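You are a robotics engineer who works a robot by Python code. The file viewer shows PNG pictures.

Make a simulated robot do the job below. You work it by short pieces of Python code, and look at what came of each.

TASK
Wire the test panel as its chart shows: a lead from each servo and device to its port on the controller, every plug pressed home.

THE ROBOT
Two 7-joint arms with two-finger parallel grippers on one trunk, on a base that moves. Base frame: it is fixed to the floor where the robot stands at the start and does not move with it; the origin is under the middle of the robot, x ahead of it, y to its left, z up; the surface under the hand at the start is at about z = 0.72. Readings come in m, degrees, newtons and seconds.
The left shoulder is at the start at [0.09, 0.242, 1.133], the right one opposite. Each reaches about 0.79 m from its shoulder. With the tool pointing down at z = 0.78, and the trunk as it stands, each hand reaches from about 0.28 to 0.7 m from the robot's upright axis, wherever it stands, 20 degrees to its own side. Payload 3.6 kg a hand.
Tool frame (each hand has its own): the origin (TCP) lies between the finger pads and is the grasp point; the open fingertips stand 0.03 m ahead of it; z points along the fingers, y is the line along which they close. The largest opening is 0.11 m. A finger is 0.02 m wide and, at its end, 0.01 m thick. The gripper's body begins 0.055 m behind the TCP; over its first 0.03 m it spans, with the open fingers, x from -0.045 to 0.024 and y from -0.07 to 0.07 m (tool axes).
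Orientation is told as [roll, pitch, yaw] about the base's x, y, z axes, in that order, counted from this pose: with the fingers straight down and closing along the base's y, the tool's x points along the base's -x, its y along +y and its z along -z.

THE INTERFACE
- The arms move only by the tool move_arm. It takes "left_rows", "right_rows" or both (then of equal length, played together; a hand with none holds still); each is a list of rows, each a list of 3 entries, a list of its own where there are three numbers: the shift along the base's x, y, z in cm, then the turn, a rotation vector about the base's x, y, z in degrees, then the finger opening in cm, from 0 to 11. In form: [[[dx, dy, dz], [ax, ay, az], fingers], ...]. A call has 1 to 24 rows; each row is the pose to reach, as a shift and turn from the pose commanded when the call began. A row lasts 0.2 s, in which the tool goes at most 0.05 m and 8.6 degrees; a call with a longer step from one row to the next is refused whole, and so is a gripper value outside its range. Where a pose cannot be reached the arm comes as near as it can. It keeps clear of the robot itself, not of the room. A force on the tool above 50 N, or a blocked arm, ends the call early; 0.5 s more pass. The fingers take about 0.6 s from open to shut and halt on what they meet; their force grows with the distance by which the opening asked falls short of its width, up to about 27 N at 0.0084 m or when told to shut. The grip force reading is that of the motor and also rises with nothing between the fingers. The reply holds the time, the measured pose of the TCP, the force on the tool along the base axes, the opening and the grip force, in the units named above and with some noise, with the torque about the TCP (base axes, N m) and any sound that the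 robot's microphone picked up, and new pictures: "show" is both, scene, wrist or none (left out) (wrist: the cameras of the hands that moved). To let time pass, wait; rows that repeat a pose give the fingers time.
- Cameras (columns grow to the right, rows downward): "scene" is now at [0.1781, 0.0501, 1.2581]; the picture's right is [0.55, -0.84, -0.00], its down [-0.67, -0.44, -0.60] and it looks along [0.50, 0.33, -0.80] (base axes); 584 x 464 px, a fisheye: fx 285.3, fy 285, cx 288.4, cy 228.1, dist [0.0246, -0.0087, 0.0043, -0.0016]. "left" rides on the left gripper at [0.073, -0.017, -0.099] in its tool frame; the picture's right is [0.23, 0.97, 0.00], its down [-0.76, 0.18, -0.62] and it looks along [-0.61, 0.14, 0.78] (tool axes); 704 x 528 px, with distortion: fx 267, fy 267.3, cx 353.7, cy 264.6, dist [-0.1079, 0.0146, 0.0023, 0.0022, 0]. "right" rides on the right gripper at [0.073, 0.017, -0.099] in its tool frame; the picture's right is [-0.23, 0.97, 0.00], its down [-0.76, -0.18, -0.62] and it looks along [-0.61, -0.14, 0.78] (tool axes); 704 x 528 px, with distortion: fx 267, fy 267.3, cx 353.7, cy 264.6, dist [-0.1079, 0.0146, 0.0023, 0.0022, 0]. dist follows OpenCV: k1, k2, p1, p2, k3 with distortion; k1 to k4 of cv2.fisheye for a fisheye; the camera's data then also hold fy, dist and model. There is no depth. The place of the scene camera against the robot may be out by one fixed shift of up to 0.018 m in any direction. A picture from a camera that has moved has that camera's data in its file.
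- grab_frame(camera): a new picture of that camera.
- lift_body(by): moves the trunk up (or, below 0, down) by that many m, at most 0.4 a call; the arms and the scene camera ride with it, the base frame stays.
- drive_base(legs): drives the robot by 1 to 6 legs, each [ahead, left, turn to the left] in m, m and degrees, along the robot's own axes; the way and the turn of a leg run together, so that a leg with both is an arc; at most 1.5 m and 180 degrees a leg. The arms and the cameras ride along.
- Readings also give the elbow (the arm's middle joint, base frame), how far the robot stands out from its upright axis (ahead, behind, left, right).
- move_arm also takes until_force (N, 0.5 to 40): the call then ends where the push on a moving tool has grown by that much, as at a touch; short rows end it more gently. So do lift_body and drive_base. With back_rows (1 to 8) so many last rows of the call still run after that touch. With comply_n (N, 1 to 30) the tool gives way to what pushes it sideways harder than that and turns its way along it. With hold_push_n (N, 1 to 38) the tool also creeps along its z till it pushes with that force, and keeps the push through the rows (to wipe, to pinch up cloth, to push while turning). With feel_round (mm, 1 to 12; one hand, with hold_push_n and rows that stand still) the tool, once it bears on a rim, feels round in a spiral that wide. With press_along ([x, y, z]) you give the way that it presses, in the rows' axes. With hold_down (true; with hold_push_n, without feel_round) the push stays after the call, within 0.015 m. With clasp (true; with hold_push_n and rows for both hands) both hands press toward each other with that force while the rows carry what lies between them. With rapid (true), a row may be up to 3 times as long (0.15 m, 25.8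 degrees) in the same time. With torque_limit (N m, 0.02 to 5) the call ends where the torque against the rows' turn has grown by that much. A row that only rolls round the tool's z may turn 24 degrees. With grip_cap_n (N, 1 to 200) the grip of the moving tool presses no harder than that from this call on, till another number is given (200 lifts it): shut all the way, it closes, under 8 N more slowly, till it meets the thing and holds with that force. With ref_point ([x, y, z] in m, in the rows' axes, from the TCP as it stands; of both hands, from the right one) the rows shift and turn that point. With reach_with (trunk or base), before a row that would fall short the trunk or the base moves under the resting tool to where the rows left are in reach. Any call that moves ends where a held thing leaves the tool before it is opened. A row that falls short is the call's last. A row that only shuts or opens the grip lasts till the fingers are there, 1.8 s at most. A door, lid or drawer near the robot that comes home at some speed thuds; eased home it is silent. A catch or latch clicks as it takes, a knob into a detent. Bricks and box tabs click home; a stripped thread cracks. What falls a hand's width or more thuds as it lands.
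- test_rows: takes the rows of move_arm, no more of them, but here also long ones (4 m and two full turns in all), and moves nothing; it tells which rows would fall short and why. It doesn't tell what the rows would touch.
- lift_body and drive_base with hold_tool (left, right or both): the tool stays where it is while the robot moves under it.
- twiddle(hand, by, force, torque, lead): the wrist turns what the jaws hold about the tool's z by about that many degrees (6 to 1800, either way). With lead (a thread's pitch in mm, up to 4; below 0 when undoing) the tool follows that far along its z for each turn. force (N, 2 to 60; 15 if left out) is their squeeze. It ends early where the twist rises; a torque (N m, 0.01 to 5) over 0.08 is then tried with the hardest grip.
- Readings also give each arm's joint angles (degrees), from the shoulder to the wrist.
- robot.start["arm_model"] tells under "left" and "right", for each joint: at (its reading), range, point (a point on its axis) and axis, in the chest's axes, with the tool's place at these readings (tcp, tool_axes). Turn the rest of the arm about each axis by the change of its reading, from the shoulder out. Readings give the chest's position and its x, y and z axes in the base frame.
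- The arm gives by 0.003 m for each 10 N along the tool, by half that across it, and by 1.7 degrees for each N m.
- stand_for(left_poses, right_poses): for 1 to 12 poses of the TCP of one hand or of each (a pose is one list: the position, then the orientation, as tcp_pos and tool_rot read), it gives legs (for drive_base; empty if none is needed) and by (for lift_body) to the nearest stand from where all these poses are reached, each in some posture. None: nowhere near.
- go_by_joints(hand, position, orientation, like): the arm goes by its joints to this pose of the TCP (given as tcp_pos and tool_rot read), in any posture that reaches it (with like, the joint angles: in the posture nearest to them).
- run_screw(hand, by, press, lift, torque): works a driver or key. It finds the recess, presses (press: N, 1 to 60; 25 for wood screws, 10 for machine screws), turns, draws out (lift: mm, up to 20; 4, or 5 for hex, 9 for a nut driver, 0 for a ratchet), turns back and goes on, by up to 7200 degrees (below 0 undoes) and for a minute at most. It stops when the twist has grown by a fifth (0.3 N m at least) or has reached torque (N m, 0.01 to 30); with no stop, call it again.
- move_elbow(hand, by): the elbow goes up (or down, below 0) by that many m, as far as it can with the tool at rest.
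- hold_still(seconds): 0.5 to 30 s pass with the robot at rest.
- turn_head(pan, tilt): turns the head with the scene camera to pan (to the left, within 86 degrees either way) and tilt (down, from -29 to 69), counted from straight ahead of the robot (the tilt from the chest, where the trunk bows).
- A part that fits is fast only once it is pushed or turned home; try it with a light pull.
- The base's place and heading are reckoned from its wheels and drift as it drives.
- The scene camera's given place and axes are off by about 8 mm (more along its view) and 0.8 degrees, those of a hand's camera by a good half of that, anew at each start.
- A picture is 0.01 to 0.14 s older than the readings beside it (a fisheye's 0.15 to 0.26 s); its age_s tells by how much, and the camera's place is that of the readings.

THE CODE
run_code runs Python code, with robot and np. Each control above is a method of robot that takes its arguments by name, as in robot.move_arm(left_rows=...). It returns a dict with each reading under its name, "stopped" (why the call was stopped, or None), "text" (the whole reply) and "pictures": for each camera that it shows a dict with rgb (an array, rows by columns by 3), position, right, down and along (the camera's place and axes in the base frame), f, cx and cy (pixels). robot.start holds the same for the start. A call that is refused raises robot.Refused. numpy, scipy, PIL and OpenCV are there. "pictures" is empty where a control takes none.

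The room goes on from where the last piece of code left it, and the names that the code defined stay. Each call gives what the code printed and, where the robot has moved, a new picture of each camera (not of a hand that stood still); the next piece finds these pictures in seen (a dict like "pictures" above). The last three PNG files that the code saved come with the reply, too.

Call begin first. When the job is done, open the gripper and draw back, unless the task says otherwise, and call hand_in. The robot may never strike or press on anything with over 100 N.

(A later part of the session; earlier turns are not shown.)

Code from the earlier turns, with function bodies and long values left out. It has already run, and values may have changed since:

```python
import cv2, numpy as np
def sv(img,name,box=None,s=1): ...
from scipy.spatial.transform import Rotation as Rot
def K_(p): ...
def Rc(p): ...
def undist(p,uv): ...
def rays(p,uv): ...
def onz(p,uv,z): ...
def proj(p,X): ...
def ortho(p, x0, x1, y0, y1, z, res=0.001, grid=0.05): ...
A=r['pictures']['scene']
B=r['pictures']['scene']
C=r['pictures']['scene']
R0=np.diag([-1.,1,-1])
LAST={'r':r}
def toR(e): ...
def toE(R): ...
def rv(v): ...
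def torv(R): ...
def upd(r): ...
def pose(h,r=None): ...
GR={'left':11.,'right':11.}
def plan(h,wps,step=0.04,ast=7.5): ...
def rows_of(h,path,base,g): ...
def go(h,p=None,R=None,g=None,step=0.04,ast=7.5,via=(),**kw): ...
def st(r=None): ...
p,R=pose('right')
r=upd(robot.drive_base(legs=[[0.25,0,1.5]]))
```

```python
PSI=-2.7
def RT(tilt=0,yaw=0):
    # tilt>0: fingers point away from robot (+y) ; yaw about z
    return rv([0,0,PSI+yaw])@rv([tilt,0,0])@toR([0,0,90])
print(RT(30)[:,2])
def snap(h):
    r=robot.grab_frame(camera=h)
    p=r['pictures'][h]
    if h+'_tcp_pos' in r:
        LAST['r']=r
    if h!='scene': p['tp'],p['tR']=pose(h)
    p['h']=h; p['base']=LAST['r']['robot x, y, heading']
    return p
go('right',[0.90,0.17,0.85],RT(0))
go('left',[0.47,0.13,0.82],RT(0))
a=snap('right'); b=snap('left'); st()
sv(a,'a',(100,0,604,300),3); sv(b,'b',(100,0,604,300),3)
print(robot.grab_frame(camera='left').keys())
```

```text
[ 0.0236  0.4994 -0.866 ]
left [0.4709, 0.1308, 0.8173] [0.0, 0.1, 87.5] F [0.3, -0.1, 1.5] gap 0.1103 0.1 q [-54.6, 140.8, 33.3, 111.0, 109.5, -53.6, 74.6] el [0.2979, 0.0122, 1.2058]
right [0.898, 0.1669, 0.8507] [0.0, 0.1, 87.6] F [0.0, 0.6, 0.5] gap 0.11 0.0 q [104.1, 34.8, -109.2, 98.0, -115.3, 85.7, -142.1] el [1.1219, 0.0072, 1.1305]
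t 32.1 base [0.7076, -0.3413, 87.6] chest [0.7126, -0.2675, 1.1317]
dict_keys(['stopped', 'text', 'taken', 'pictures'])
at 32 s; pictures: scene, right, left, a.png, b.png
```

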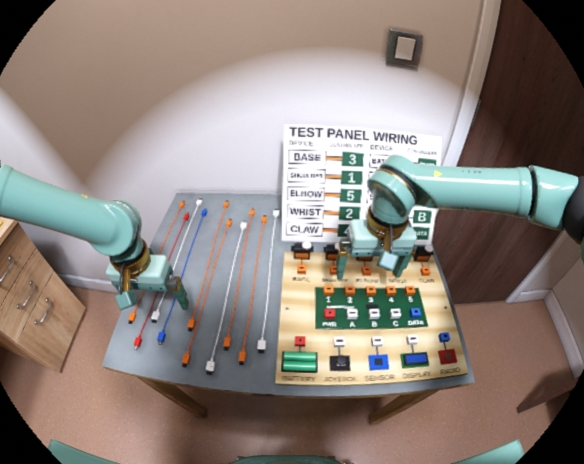

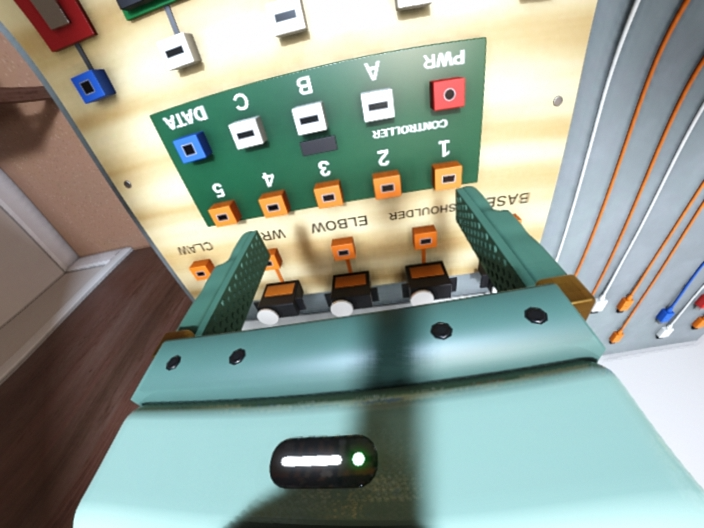

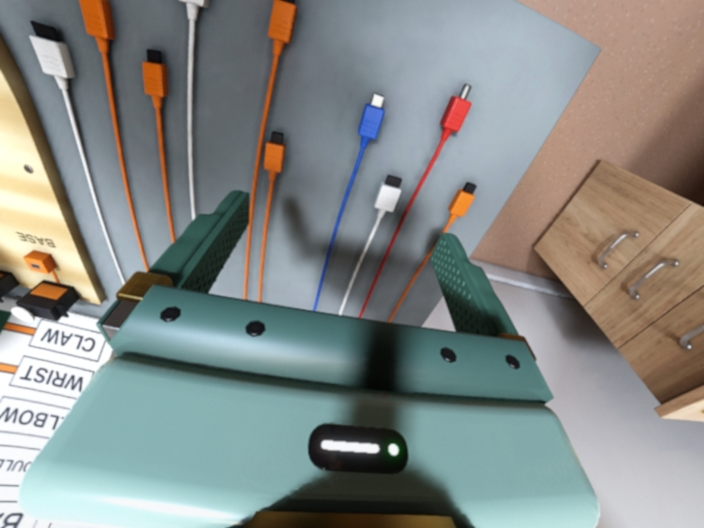

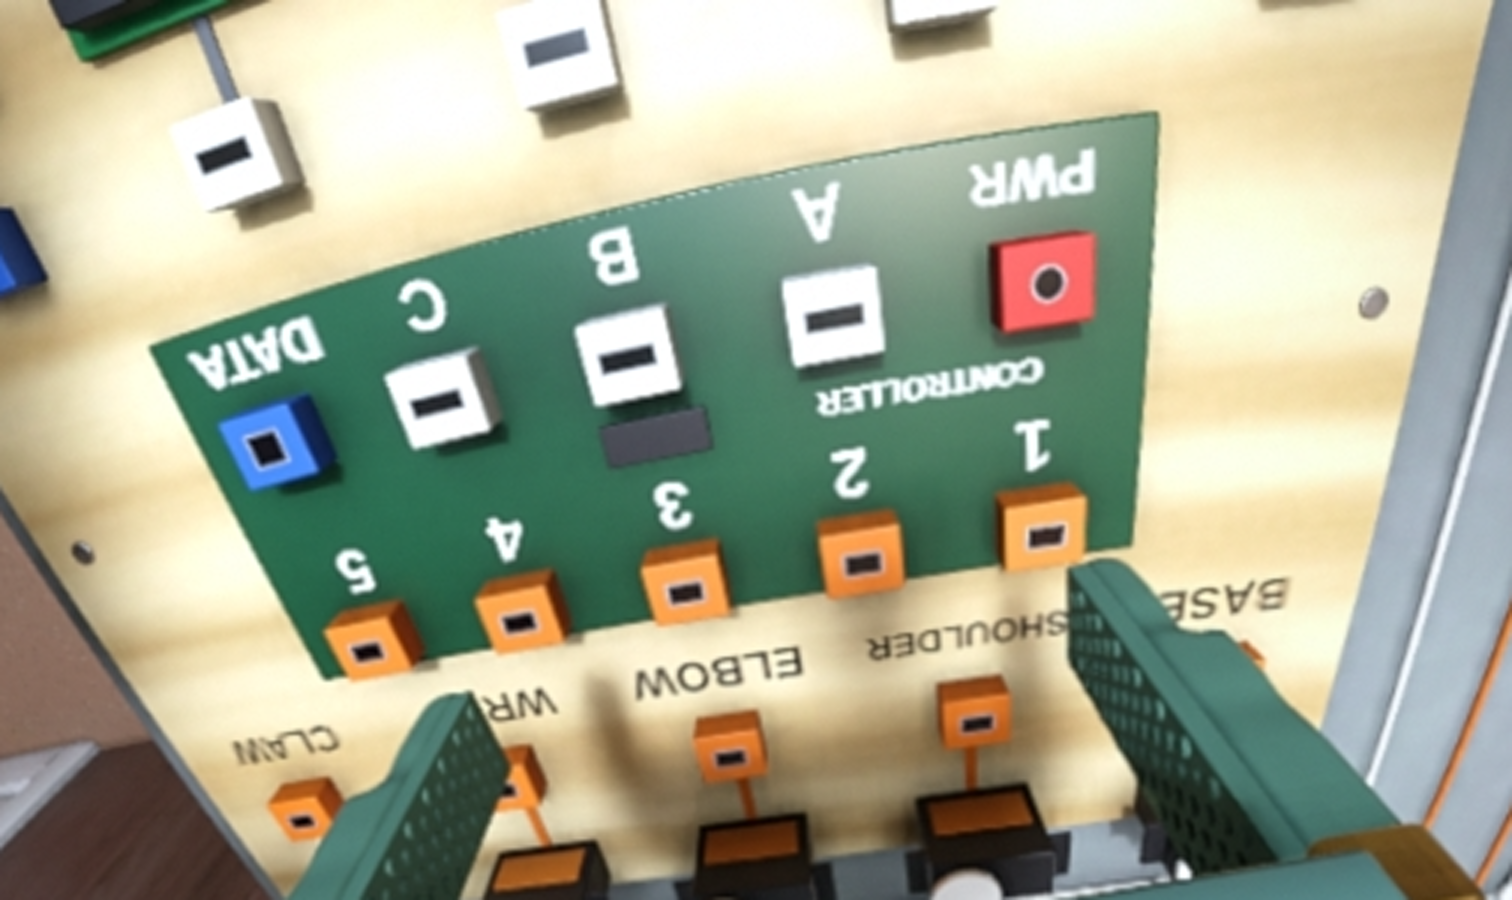

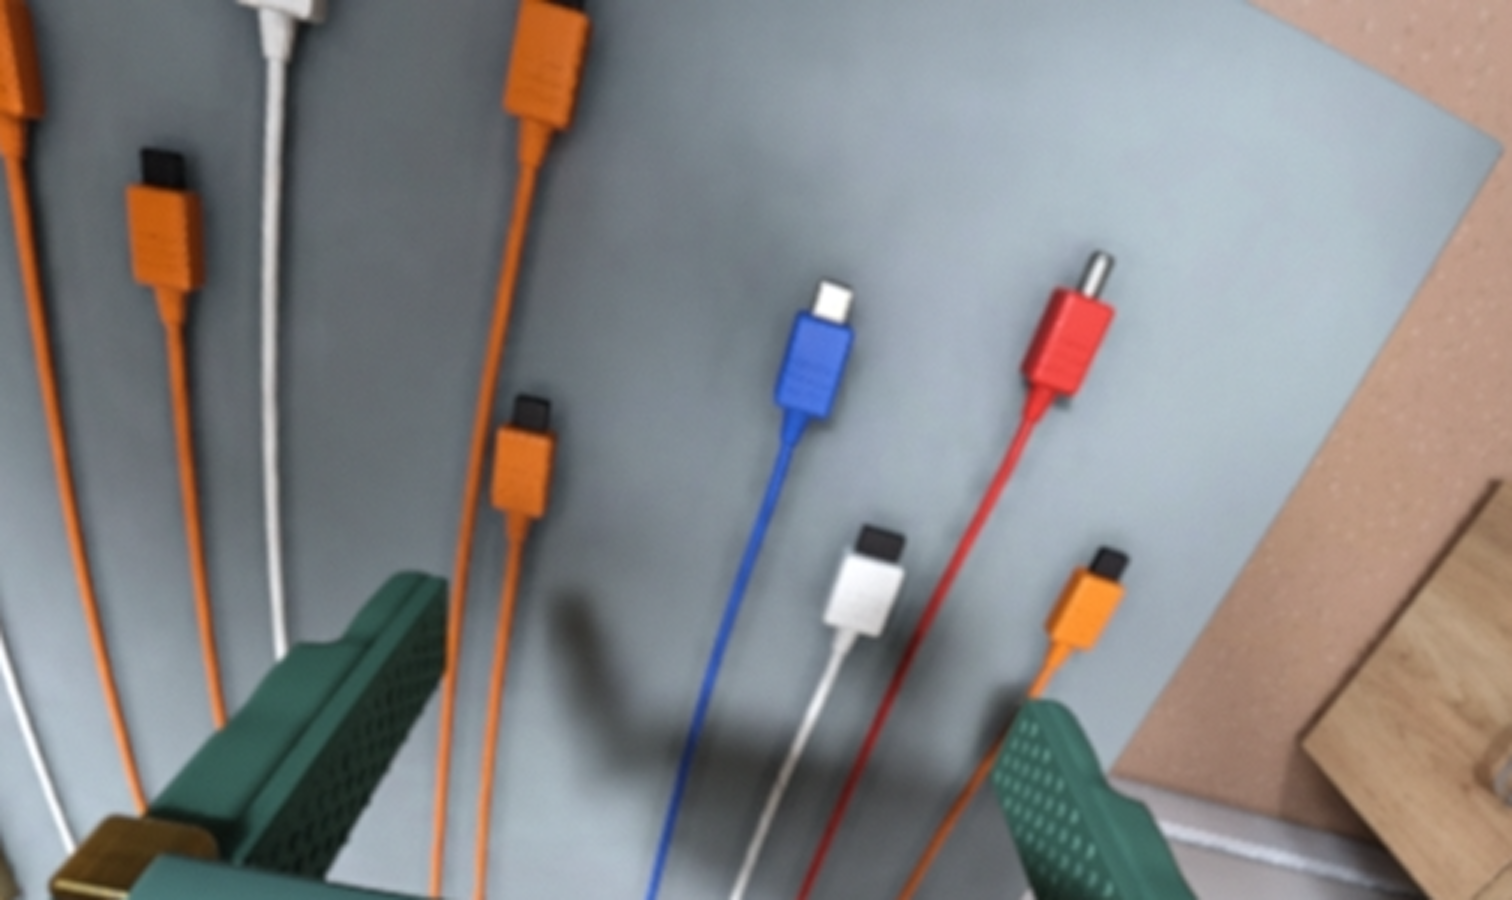

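```python
VR=[a]
def settle(t=0.5):
    return upd(robot.hold_still(seconds=t))
def view(h,p,R,lst):
    r=go(h,p,R); settle()
    pp,RR=pose(h)
    s=snap(h); lst.append(s)
    print(h,'err',(pp-np.array(p))*1000,torv(RR@R.T),LAST['r'][h+'_joint angles'])
    return s
for p,R in [([0.90,0.20,0.92],RT(0)),([0.84,0.14,0.86],RT(0,-40)),([0.95,0.16,0.88],RT(0,-85)),([0.88,0.16,0.88],RT(0,20)),
            ([0.90,0.13,0.84],RT(-25)),([0.90,0.22,0.88],RT(15)),([0.98,0.16,0.84],RT(0,-10)),([0.80,0.16,0.84],RT(0,-10)),([0.9,0.10,0.84],RT(0,0))]:
    view('right',p,R,VR)
def sheet(lst,n=3,s=0.7):
    ims=[cv2.resize(x['rgb'] if isinstance(x,dict) else x,None,fx=s,fy=s,interpolation=cv2.INTER_AREA if s<1 else cv2.INTER_CUBIC) for x in lst]
    while len(ims)%n: ims.append(ims[0]*0)
    return np.vstack([np.hstack(ims[i:i+n]) for i in range(0,len(ims),n)])
sv(sheet(VR[1:]),'a')
```

```text
right err [0.2 0.7 1.9] [-0.0999  0.005  -0.3   ] [111.7, 32.3, -107.5, 90.3, -109.2, 93.2, -151.6]
right err [ 0.4  0.5 -1.4] [ 0.0057 -0.1413 -0.0001] [101.6, 28.9, -104.3, 101.8, -120.1, 90.8, -93.4]
right err [2.3 1.1 0. ] [ 0.0041 -0.0999  0.1   ] [101.9, 44.8, -100.9, 101.7, -120.9, 95.3, -66.5]
right err [0.1 0.5 0.9] [-0.0591  0.1911 -0.2   ] [108.9, 32.7, -110.2, 99.9, -111.6, 86.6, -159.4]
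right err [-1.3 -0.3 -0.2] [ 0.0999 -0.0047  0.    ] [102.1, 28.7, -112.7, 83.7, -97.7, 100.3, -161.5]
right err [-1.4 -0.3  0.7] [-0.1998  0.0094  0.    ] [107.8, 34.1, -110.2, 97.7, -123.5, 78.5, -134.8]
right err [-0.2  0.5 -1.5] [ 0.2704 -0.164  -0.2003] [104.8, 45.8, -113.0, 99.7, -115.1, 81.9, -139.4]
right err [ 1.6  2.5 -1.2] [-0.217  -0.0542  0.3002] [101.6, 19.8, -108.0, 91.7, -115.4, 85.6, -122.9]
right err [ 2.5 -5.   0.7] [0.3091 0.1856 0.0005] [104.8, 41.4, -112.6, 115.4, -121.0, 83.3, -129.0]
at 51 s; pictures: scene, right, a.png
```

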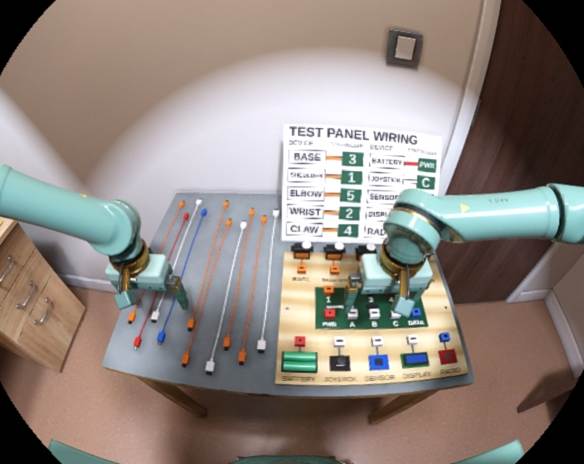

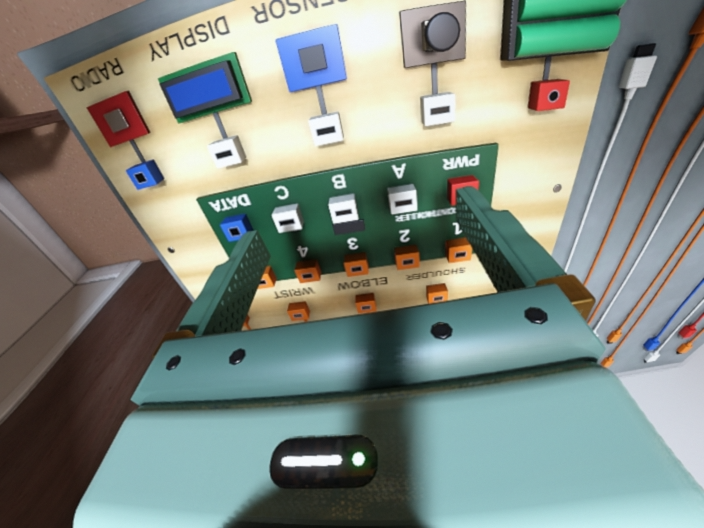

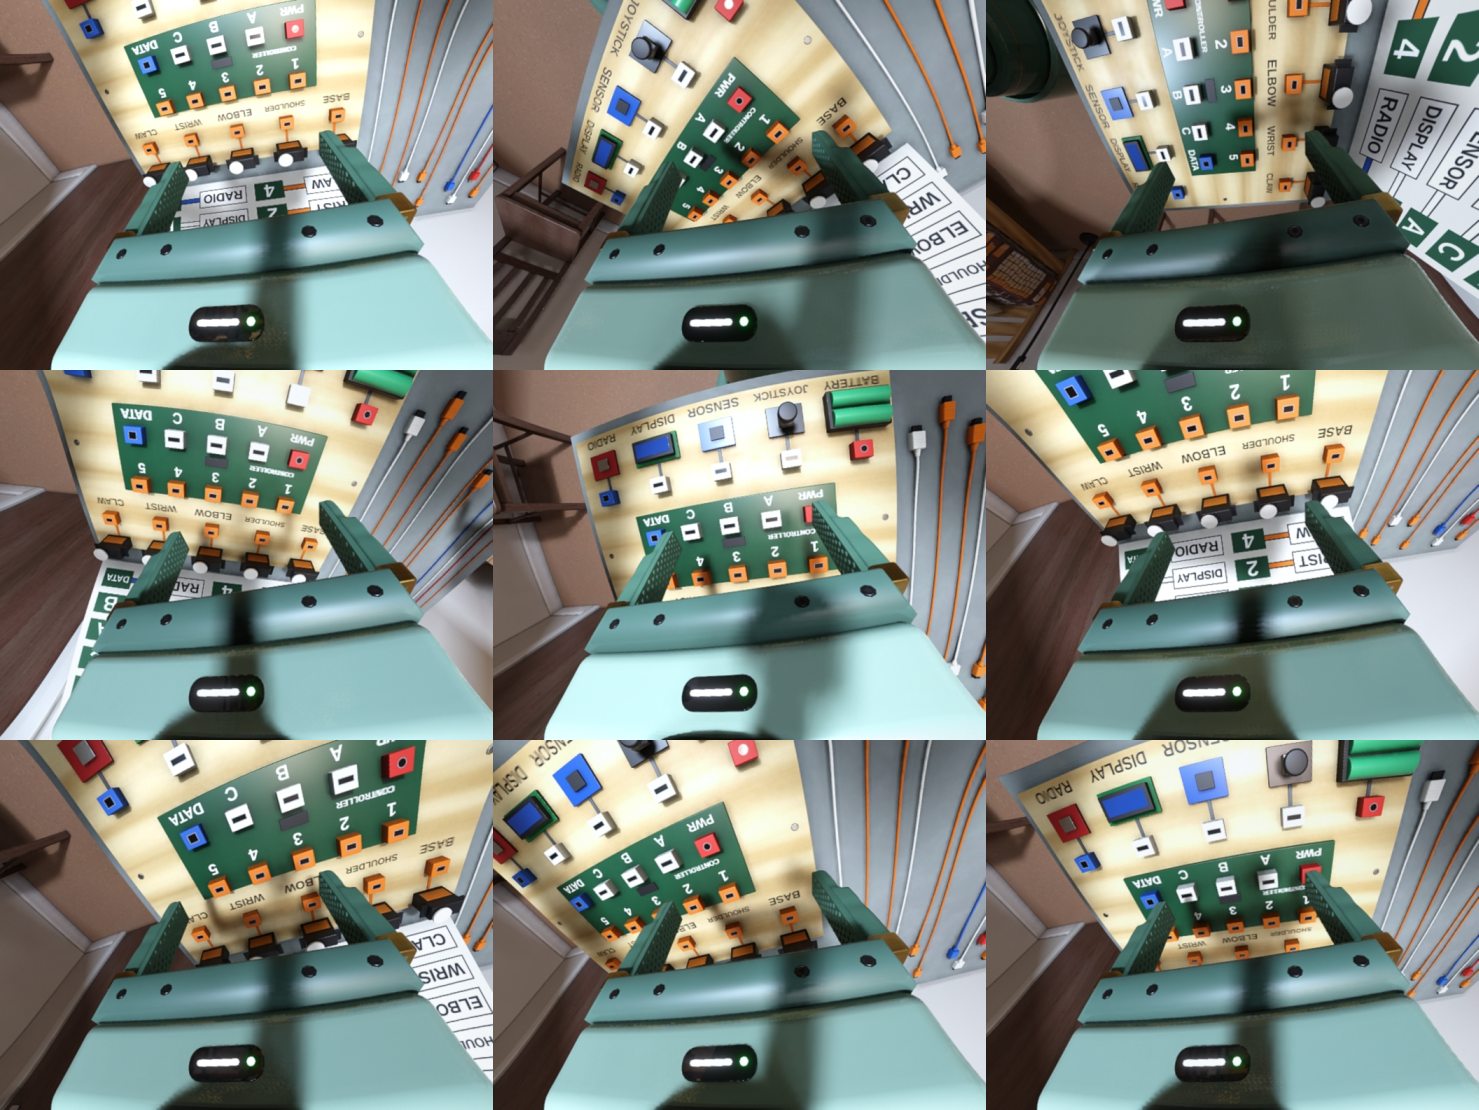

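```python
CMD={}
def sync(h=None):
    for k in ([h] if h else ['left','right']): CMD[k]=pose(k)
def plan(h,wps,step=0.04,ast=7.5):
    out=[]; pp,RR=CMD[h]
    for p,R in wps:
        p=pp if p is None else np.array(p,float); R=RR if R is None else R
        d=torv(R@RR.T); n=max(1,int(np.ceil(max(np.linalg.norm(p-pp)/step,np.linalg.norm(d)/ast))))
        for i in range(1,n+1): out.append((pp+(p-pp)*i/n, rv(d*i/n)@RR))
        pp,RR=p,R
    return out
def go(h,p=None,R=None,g=None,step=0.04,ast=7.5,via=(),**kw):
    if g is not None: GR[h]=g
    path=plan(h,list(via)+[(p,R)],step,ast)
    while path:
        ch,path=path[:22],path[22:]
        r=upd(robot.move_arm(**{h+'_rows':rows_of(h,ch,CMD[h],GR[h])},**kw)); CMD[h]=ch[-1]
        pp,RR=pose(h)
        e=np.linalg.norm(pp-CMD[h][0]); ea=np.linalg.norm(torv(RR@CMD[h][1].T))
        if r['stopped']: sync(h); break
        if e>0.012 or ea>3:
            print('SHORT',h,(pp-CMD[h][0])*1000,ea, r['text'][:400]); break
    return r
settle(); sync()
go('right',[1.15,0.05,0.95],RT(0),via=[([0.9,0.1,0.92],None)])
go('left',[0.47,0.13,0.92],RT(0))
VL=[]
for p,R in [([0.78,0.16,0.90],RT(0)),([0.84,0.20,0.90],RT(0,-10)),([0.82,0.14,0.86],RT(0,-40)),([0.88,0.16,0.88],RT(0,-85)),([0.86,0.16,0.88],RT(0,30)),
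            ([0.85,0.13,0.84],RT(-20)),([0.86,0.22,0.88],RT(15)),([0.94,0.16,0.84],RT(0,10)),([0.88,0.10,0.84],RT(0,0))]:
    view('left',p,R,VL)
sv(sheet(VL),'a')
```

```text
SHORT right [-24.9   6.4  -2.6] 0.4581049666043695 time: 54.5
left_tcp_pos: [0.4708, 0.1304, 0.8177]
left_tool_rot: [0.0, 0.0, 87.5]
left_ft_force: [-0.1, 0.1, -0.7]
left_wrist_torque: [0.0, -0.01, 0.0]
left_finger_gap: 0.1103
left_grasp_force: 0.1
left_joint angles: [-57.8, 140.7, 34.7, 109.4, 108.4, -53.8, 74.5]
left_elbow: [0.2985, 0.011, 1.2082]
right_tcp_pos: [1.1251, 0.0564, 0.9474]
right_tool_rot: [-0.1, 0.2, 86.9]
right_ft_force: [0.4, 0.3
SHORT left [-186.1  -21.    15. ] 0.2450201700651038 time: 56.7
left_tcp_pos: [0.5939, 0.139, 0.915]
left_tool_rot: [0.1, 0.1, 87.1]
left_ft_force: [0.0, 0.0, 0.6]
left_wrist_torque: [0.0, -0.03, -0.01]
left_finger_gap: 0.1103
left_grasp_force: 0.0
left_joint angles: [-65.5, 147.1, 67.6, 107.5, 121.7, -86.2, 96.1]
left_elbow: [0.3343, 0.0337, 1.1919]
left hand out of reach, approached as far as the arm can: row 4 (row 4: joint 1, 2 at its end (1 is 
left err [-187.1  -20.8   17.4] [-0.0999  0.0049 -0.2   ] [-65.4, 147.0, 67.6, 107.5, 121.7, -86.2, 96.0]
SHORT left [-247.   -60.3   17.9] 9.800508946404562 time: 57.5
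left_tcp_pos: [0.593, 0.1397, 0.9179]
left_tool_rot: [0.0, 0.1, 87.1]
left_ft_force: [0.3, 0.1, -0.9]
left_wrist_torque: [-0.01, 0.0, -0.01]
left_finger_gap: 0.1103
left_grasp_force: 0.2
left_joint angles: [-65.4, 147.1, 67.6, 107.4, 121.8, -86.2, 95.9]
left_elbow: [0.3343, 0.0337, 1.1919]
left hand out of reach, approached as far as the arm can: row 1 (row 1: joint 1, 2 at its end (1 i
left err [-247.   -60.3   17.9] [-0.0992  0.0136  9.8   ] [-65.4, 147.1, 67.6, 107.4, 121.8, -86.2, 95.9]
SHORT left [-245.1  -59.9   17.1] 9.606229361220896 time: 59.5
left_tcp_pos: [0.5749, 0.0801, 0.8771]
left_tool_rot: [-0.3, -0.2, 56.9]
left_ft_force: [0.0, -0.4, 0.7]
left_wrist_torque: [0.03, 0.03, 0.01]
left_finger_gap: 0.1103
left_grasp_force: 0.0
left_joint angles: [-67.6, 142.3, 61.7, 120.9, 109.4, -79.0, 73.4]
left_elbow: [0.3122, 0.0244, 1.1822]
right_tcp_pos: [1.1261, 0.0556, 0.9476]
right_tool_rot: [-0.1, 0.2, 86.9]
right_ft_force: [-0.4,
left err [-245.2  -59.6   17.2] [-0.0262 -0.36    9.6994] [-67.6, 142.3, 61.7, 120.9, 109.5, -79.1, 73.5]
SHORT left [-281.1  -69.7    5.1] 35.50218089576613 time: 61.2
left_tcp_pos: [0.5989, 0.0903, 0.8851]
left_tool_rot: [-0.4, 0.0, 37.8]
left_ft_force: [-0.1, 0.9, 0.5]
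left_wrist_torque: [-0.02, -0.02, 0.0]
left_finger_gap: 0.1103
left_grasp_force: 0.1
left_joint angles: [-66.7, 146.8, 63.5, 117.7, 113.1, -79.9, 55.0]
left_elbow: [0.3346, 0.036, 1.183]
left hand out of reach, approached as far as the arm can: row 4 (row 4: joint 1, 2 at its end (1 i
left err [-281.   -69.3    4.7] [-0.347  -0.2348 35.4995] [-66.7, 146.8, 63.4, 117.6, 113.1, -79.9, 55.0]
SHORT left [-282.7  -70.8    4.9] 35.40386000793087 time: 65.3
left_tcp_pos: [0.5773, 0.0892, 0.8849]
left_tool_rot: [-0.5, -0.4, 152.7]
left_ft_force: [-1.2, -0.5, 0.8]
left_wrist_torque: [-0.02, -0.03, 0.05]
left_finger_gap: 0.1103
left_grasp_force: 0.1
left_joint angles: [-59.8, 146.7, 54.2, 119.7, 111.6, -71.6, 166.0]
left_elbow: [0.3306, 0.0265, 1.212]
right_tcp_pos: [1.1259, 0.0558, 0.9478]
right_tool_rot: [-0.1, 0.1, 86.9]
right_ft_force: [-
left err [-282.6  -70.7    4.9] [ 0.7184 -0.0006 35.2974] [-59.9, 146.7, 54.2, 119.6, 111.6, -71.6, 165.8]
SHORT left [-282.5  -69.9   12. ] 38.17225761606349 time: 67.3
left_tcp_pos: [0.5675, 0.0601, 0.852]
left_tool_rot: [10.3, 14.1, 126.8]
left_ft_force: [0.0, 0.3, -0.3]
left_wrist_torque: [0.0, -0.02, -0.02]
left_finger_gap: 0.1103
left_grasp_force: 0.0
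left_joint angles: [-67.6, 146.2, 54.9, 111.1, 129.3, -76.8, 125.7]
left_elbow: [0.333, 0.0333, 1.1774]
left hand out of reach, approached as far as the arm can: row 5 (row 5: joint 1, 2 at its end (
left err [-282.5  -69.6   11.9] [ 2.7736 11.3359 36.4445] [-67.6, 146.2, 54.9, 111.1, 129.3, -76.8, 125.8]
SHORT left [-283.   -67.6    9.2] 38.30681299858054 time: 69.2
left_tcp_pos: [0.577, 0.1524, 0.8892]
left_tool_rot: [-11.6, -13.4, 126.8]
left_ft_force: [-0.8, -0.3, 0.8]
left_wrist_torque: [0.01, 0.05, -0.03]
left_finger_gap: 0.1103
left_grasp_force: 0.1
left_joint angles: [-59.2, 145.6, 54.1, 118.9, 91.8, -68.7, 145.7]
left_elbow: [0.3274, 0.0232, 1.2091]
right_tcp_pos: [1.1248, 0.0567, 0.9474]
right_tool_rot: [-0.1, 0.1, 86.9]
right_ft_force: [-
left err [-282.1  -68.2    9.8] [  1.8032 -11.411   36.5233] [-59.2, 145.7, 54.1, 118.9, 91.8, -68.7, 145.8]
SHORT left [-344.7  -24.    39.3] 33.6455579721978 time: 70.4
left_tcp_pos: [0.5953, 0.136, 0.8793]
left_tool_rot: [-9.4, -9.7, 129.0]
left_ft_force: [-0.3, 0.2, 0.4]
left_wrist_torque: [-0.01, -0.01, -0.04]
left_finger_gap: 0.1103
left_grasp_force: 0.0
left_joint angles: [-65.7, 146.5, 60.9, 117.9, 95.8, -75.2, 149.7]
left_elbow: [0.3312, 0.0369, 1.1831]
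left hand out of reach, approached as far as the arm can: row 1 (row 1: joint 1, 2 at its end
left err [-344.8  -24.2   39. ] [12.7387 -4.8762 30.7566] [-65.8, 146.5, 60.9, 117.8, 95.8, -75.1, 149.6]
SHORT left [-342.6  -24.1   40.3] 33.45150127746266 time: 72.0
left_tcp_pos: [0.5374, 0.0759, 0.8803]
left_tool_rot: [-9.7, -9.8, 118.7]
left_ft_force: [0.1, -0.2, 0.7]
left_wrist_torque: [-0.03, 0.0, 0.0]
left_finger_gap: 0.1103
left_grasp_force: 0.1
left_joint angles: [-57.7, 134.0, 49.6, 134.0, 87.1, -68.7, 141.4]
left_elbow: [0.2732, -0.0089, 1.2031]
right_tcp_pos: [1.1246, 0.0568, 0.9469]
right_tool_rot: [-0.1, 0.2, 86.9]
right_ft_force: [-0.6
left err [-342.4  -23.6   41.6] [11.7826 -7.0101 30.5478] [-57.6, 134.2, 49.6, 133.9, 87.4, -68.8, 141.3]
at 72 s; pictures: scene, right, left, a.png
```

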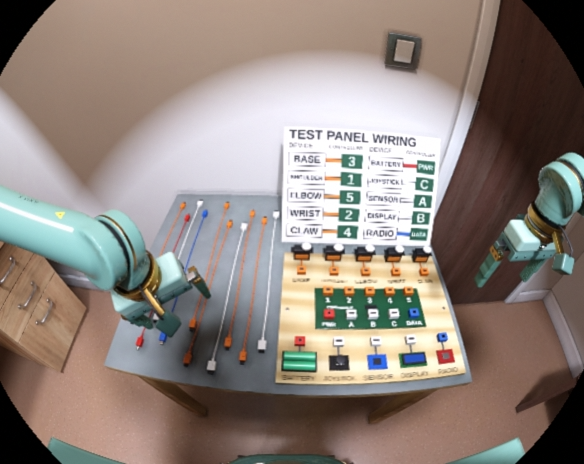

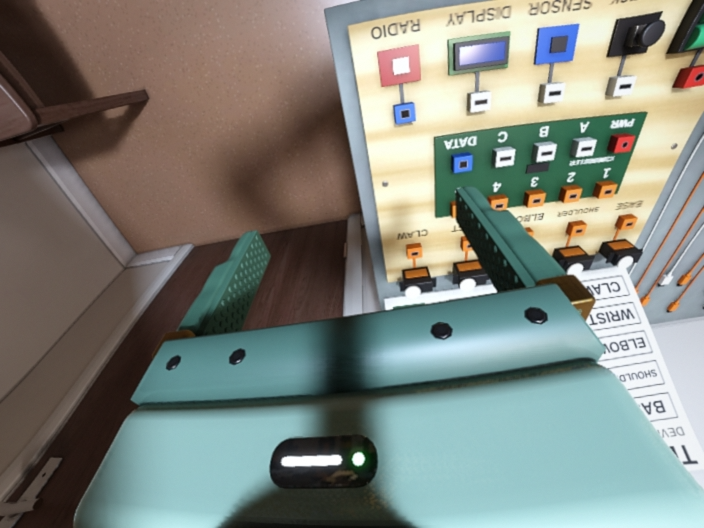

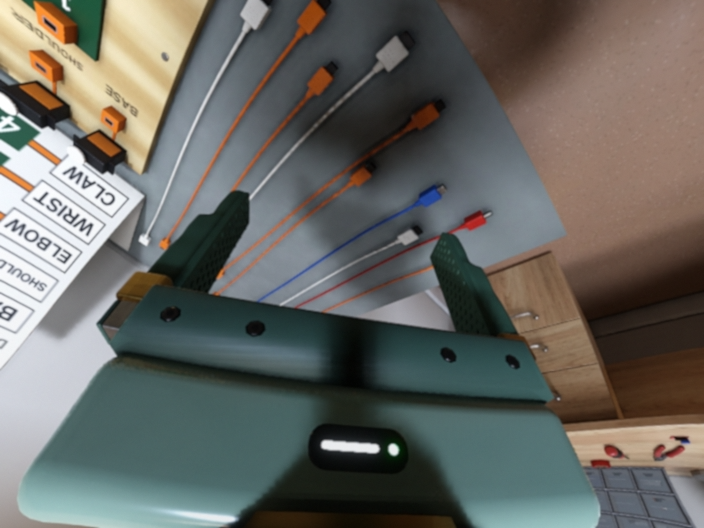

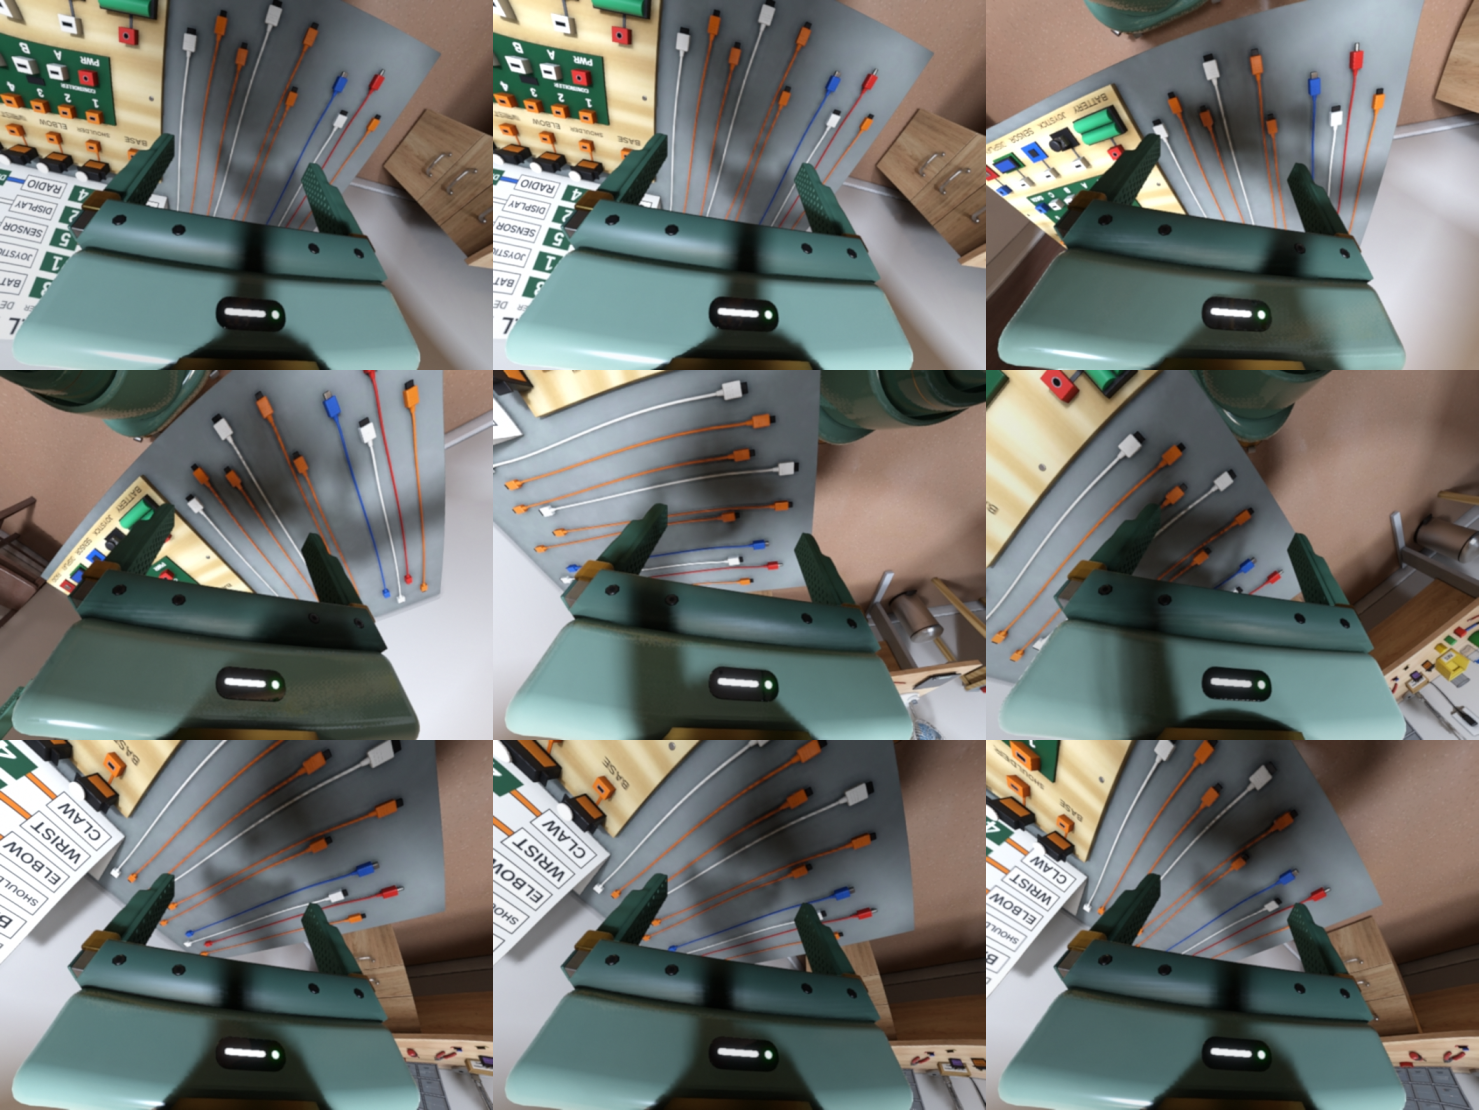

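```python
print(LAST['r']['text'][-900:])
class Halt(Exception): pass
def go(h,p=None,R=None,g=None,step=0.04,ast=7.5,via=(),ok=False,**kw):
    if g is not None: GR[h]=g
    path=plan(h,list(via)+[(p,R)],step,ast)
    while path:
        ch,path=path[:22],path[22:]
        r=upd(robot.move_arm(**{h+'_rows':rows_of(h,ch,CMD[h],GR[h])},**kw)); CMD[h]=ch[-1]
        pp,RR=pose(h)
        e=np.linalg.norm(pp-CMD[h][0]); ea=np.linalg.norm(torv(RR@CMD[h][1].T))
        if r['stopped']:
            sync(h)
            if ok: return r
            raise Halt('stopped '+str(r['stopped']))
        if e>0.012 or ea>3 or 'out of reach' in r['text']:
            msg='SHORT %s %s %.1f %s'%(h,(pp-CMD[h][0])*1000,ea,extra(r)); settle(); sync(h)
            raise Halt(msg)
    return r
KEYS=('time:','left_','right_','trunk travel','robot x','stands out','chest ','head pan')
def extra(r): return ' | '.join(l for l in r['text'].split('\n') if not l.startswith(KEYS))
AM=robot.start['arm_model']
def fk_chest(h,q,full=False):
    m=AM[h]; R=np.eye(3); t=np.zeros(3); pts=[]; axs=[]
    for i in range(7):
        a=np.array(m['axis'][i]); a=a/np.linalg.norm(a); c=np.array(m['point'][i])
        pts.append(R@c+t); axs.append(R@a)
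        Ri=Rot.from_rotvec(a*np.radians(q[i]-m['at'][i])).as_matrix()
        t=t+R@(c-Ri@c); R=R@Ri
    p=R@np.array(m['tcp'])+t; T=R@np.array(m['tool_axes']).T
    return (p,T,np.array(pts),np.array(axs)) if full else (p,T)
def chest(r=None):
    r=r or LAST['r']; return np.array(r['chest position']),np.array(r['chest axes']).T
def fk(h,q,ch=None,full=False):
    c,C=ch or chest(); o=fk_chest(h,q,True)
    return (C@o[0]+c,C@o[1],o[2]@C.T+c,o[3]@C.T) if full else (C@o[0]+c,C@o[1])
settle(); sync()
for h in('left','right'):
    p,T,pts,ax=fk(h,LAST['r'][h+'_joint angles'],full=True); pp,RR=pose(h)
    print(h,p-pp,torv(T@RR.T)); print(pts); print((pts-p)@T)
    print(fk_chest(h,np.zeros(7),True))
```

```text
118.8]
left_ft_force: [-0.7, -0.5, -0.4]
left_mean force: [-0.25, 0.35, 0.13]
left_wrist_torque: [0.04, 0.01, -0.01]
left_finger_gap: 0.1103
left_grasp_force: 0.1
left_joint angles: [-57.6, 134.2, 49.6, 133.9, 87.4, -68.8, 141.3]
left_elbow: [0.2747, -0.0107, 1.2068]
right_tcp_pos: [1.1252, 0.0572, 0.9467]
right_tool_rot: [-0.1, 0.2, 86.9]
right_ft_force: [0.5, 0.0, -0.6]
right_mean force: [-0.2, -0.12, 0.3]
right_wrist_torque: [0.03, -0.02, 0.02]
right_finger_gap: 0.11
right_grasp_force: 0.0
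right_joint angles: [147.5, 76.0, -142.5, 117.4, -112.8, 95.0, -172.2]
right_elbow: [1.254, -0.1975, 1.1882]
trunk travel left (down, up): [-0.254, 0.509]
robot x, y, heading: [0.7076, -0.3414, 87.6]
stands out: [0.462, 0.309, 0.524, 0.613]
chest position: [0.7123, -0.2715, 1.1396]
chest axes: [[0.0429, 0.9803, -0.1927], [-0.999, 0.0438, 0.0002], [0.0086, 0.1925, 0.9813]]
head pan, tilt: [0.1, 45.0]
left [-0.0005 -0.0003 -0.0011] [-0.0506  0.0009 -0.1475]
[[ 0.5398 -0.2451  1.1361]
 [ 0.4719 -0.2422  1.1361]
 [ 0.4076 -0.1783  1.1598]
 [ 0.2741 -0.0085  1.2032]
 [ 0.3524  0.0245  1.1571]
 [ 0.5252  0.0333  1.0654]
 [ 0.5287  0.0457  1.0118]]
[[ 0.2357  0.1008 -0.3205]
 [ 0.2011  0.1592 -0.3241]
 [ 0.1115  0.1832 -0.3368]
 [-0.1058  0.2174 -0.3492]
 [-0.0896  0.1411 -0.2921]
 [-0.      0.     -0.19  ]
 [-0.     -0.     -0.1349]]
(array([ 0.0198,  0.2416, -0.7899]), array([[-1.    ,  0.    ,  0.0006],
       [ 0.    ,  1.    ,  0.0001],
       [-0.0006,  0.0001, -1.    ]]), array([[ 0.0193,  0.1735,  0.0002],
       [ 0.0193,  0.2415,  0.0002],
       [ 0.0194,  0.2415, -0.0934],
       [ 0.0486,  0.2415, -0.3118],
       [ 0.0195,  0.2416, -0.404 ],
       [ 0.0197,  0.2416, -0.5998],
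       [ 0.0198,  0.2416, -0.6549]]), array([[ 0.    , -1.    , -0.0002],
       [ 1.    , -0.    ,  0.0006],
       [-0.0006, -0.0002,  1.    ],
       [ 0.    , -1.    , -0.0002],
       [-0.0006, -0.0002,  1.    ],
       [-0.0004, -0.866 ,  0.5   ],
       [-0.0006, -0.0001,  1.    ]]))
right [-0.0006 -0.0004 -0.0002] [0.1847 0.0058 0.1628]
[[ 0.8869 -0.2604  1.136 ]
 [ 0.9548 -0.2634  1.136 ]
 [ 1.0462 -0.2518  1.1524]
 [ 1.2566 -0.1959  1.1872]
 [ 1.2304 -0.1039  1.1729]
 [ 1.1243  0.0566  1.1366]
 [ 1.1244  0.0566  1.0815]]
[[ 0.3287  0.2209 -0.1896]
 [ 0.3282  0.1529 -0.1895]
 [ 0.312   0.0622 -0.2058]
 [ 0.2454 -0.1451 -0.2403]
 [ 0.1549 -0.1142 -0.2261]
 [-0.     -0.     -0.19  ]
 [ 0.     -0.     -0.1349]]
(array([ 0.0199, -0.2415, -0.79  ]), array([[-1.    , -0.    ,  0.0006],
       [-0.0001,  1.    ,  0.0002],
       [-0.0007,  0.0003, -1.    ]]), array([[ 0.0193, -0.1739,  0.0001],
       [ 0.0193, -0.2419,  0.0001],
       [ 0.0194, -0.2418, -0.0935],
       [ 0.0487, -0.2417, -0.312 ],
       [ 0.0196, -0.2417, -0.4042],
       [ 0.0197, -0.2416, -0.6   ],
       [ 0.0198, -0.2416, -0.6551]]), array([[ 0.    , -1.    , -0.0002],
       [-1.    ,  0.    , -0.0006],
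       [ 0.0006,  0.0003, -1.    ],
       [-0.0001, -1.    , -0.0003],
       [ 0.0006,  0.0003, -1.    ],
       [ 0.0003, -0.8658, -0.5004],
       [ 0.0006,  0.0002, -1.    ]]))
at 73 s; pictures: scene
```

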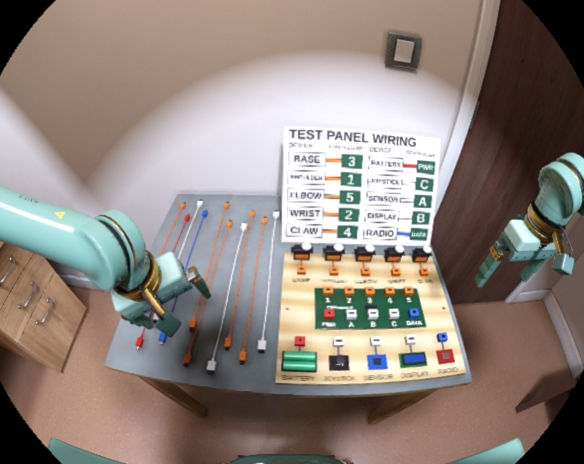

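```python
for i,v in enumerate(VR[:3]):
    print(v['tR'].T@(v['position']-v['tp']), (v['tR'].T@Rc(v)).T.ravel())
for i,v in enumerate(VL[:2]):
    print(v['tR'].T@(v['position']-v['tp']), (v['tR'].T@Rc(v)).T.ravel())
sv(ortho(VR[1],0.68,1.12,-0.02,0.33,0.745,0.0004,0.02),'a')
sv(ortho(VR[9],0.68,1.12,-0.02,0.33,0.745,0.0004,0.02),'b')
sv(ortho(VR[3],0.68,1.12,-0.02,0.33,0.745,0.0004,0.02),'c')
```

```text
[ 0.0747  0.014  -0.0986] [-0.2284  0.9736 -0.0004 -0.7603 -0.1786 -0.6246 -0.6081 -0.1423  0.781 ]
[ 0.0725  0.0149 -0.0989] [-0.228   0.9736 -0.0012 -0.761  -0.179  -0.6236 -0.6074 -0.1413  0.7817]
[ 0.073   0.0147 -0.0996] [-0.2263  0.9741 -0.0003 -0.7606 -0.1769 -0.6246 -0.6085 -0.1411  0.7809]
[ 0.0717 -0.018  -0.0987] [ 0.227   0.9739  0.0012 -0.7616  0.1783 -0.623  -0.607   0.1405  0.7822]
[ 0.0717 -0.018  -0.0987] [ 0.2266  0.974   0.0011 -0.7616  0.1779 -0.6232 -0.6072  0.1403  0.7821]
at 73 s; pictures: a.png, b.png, c.png
```

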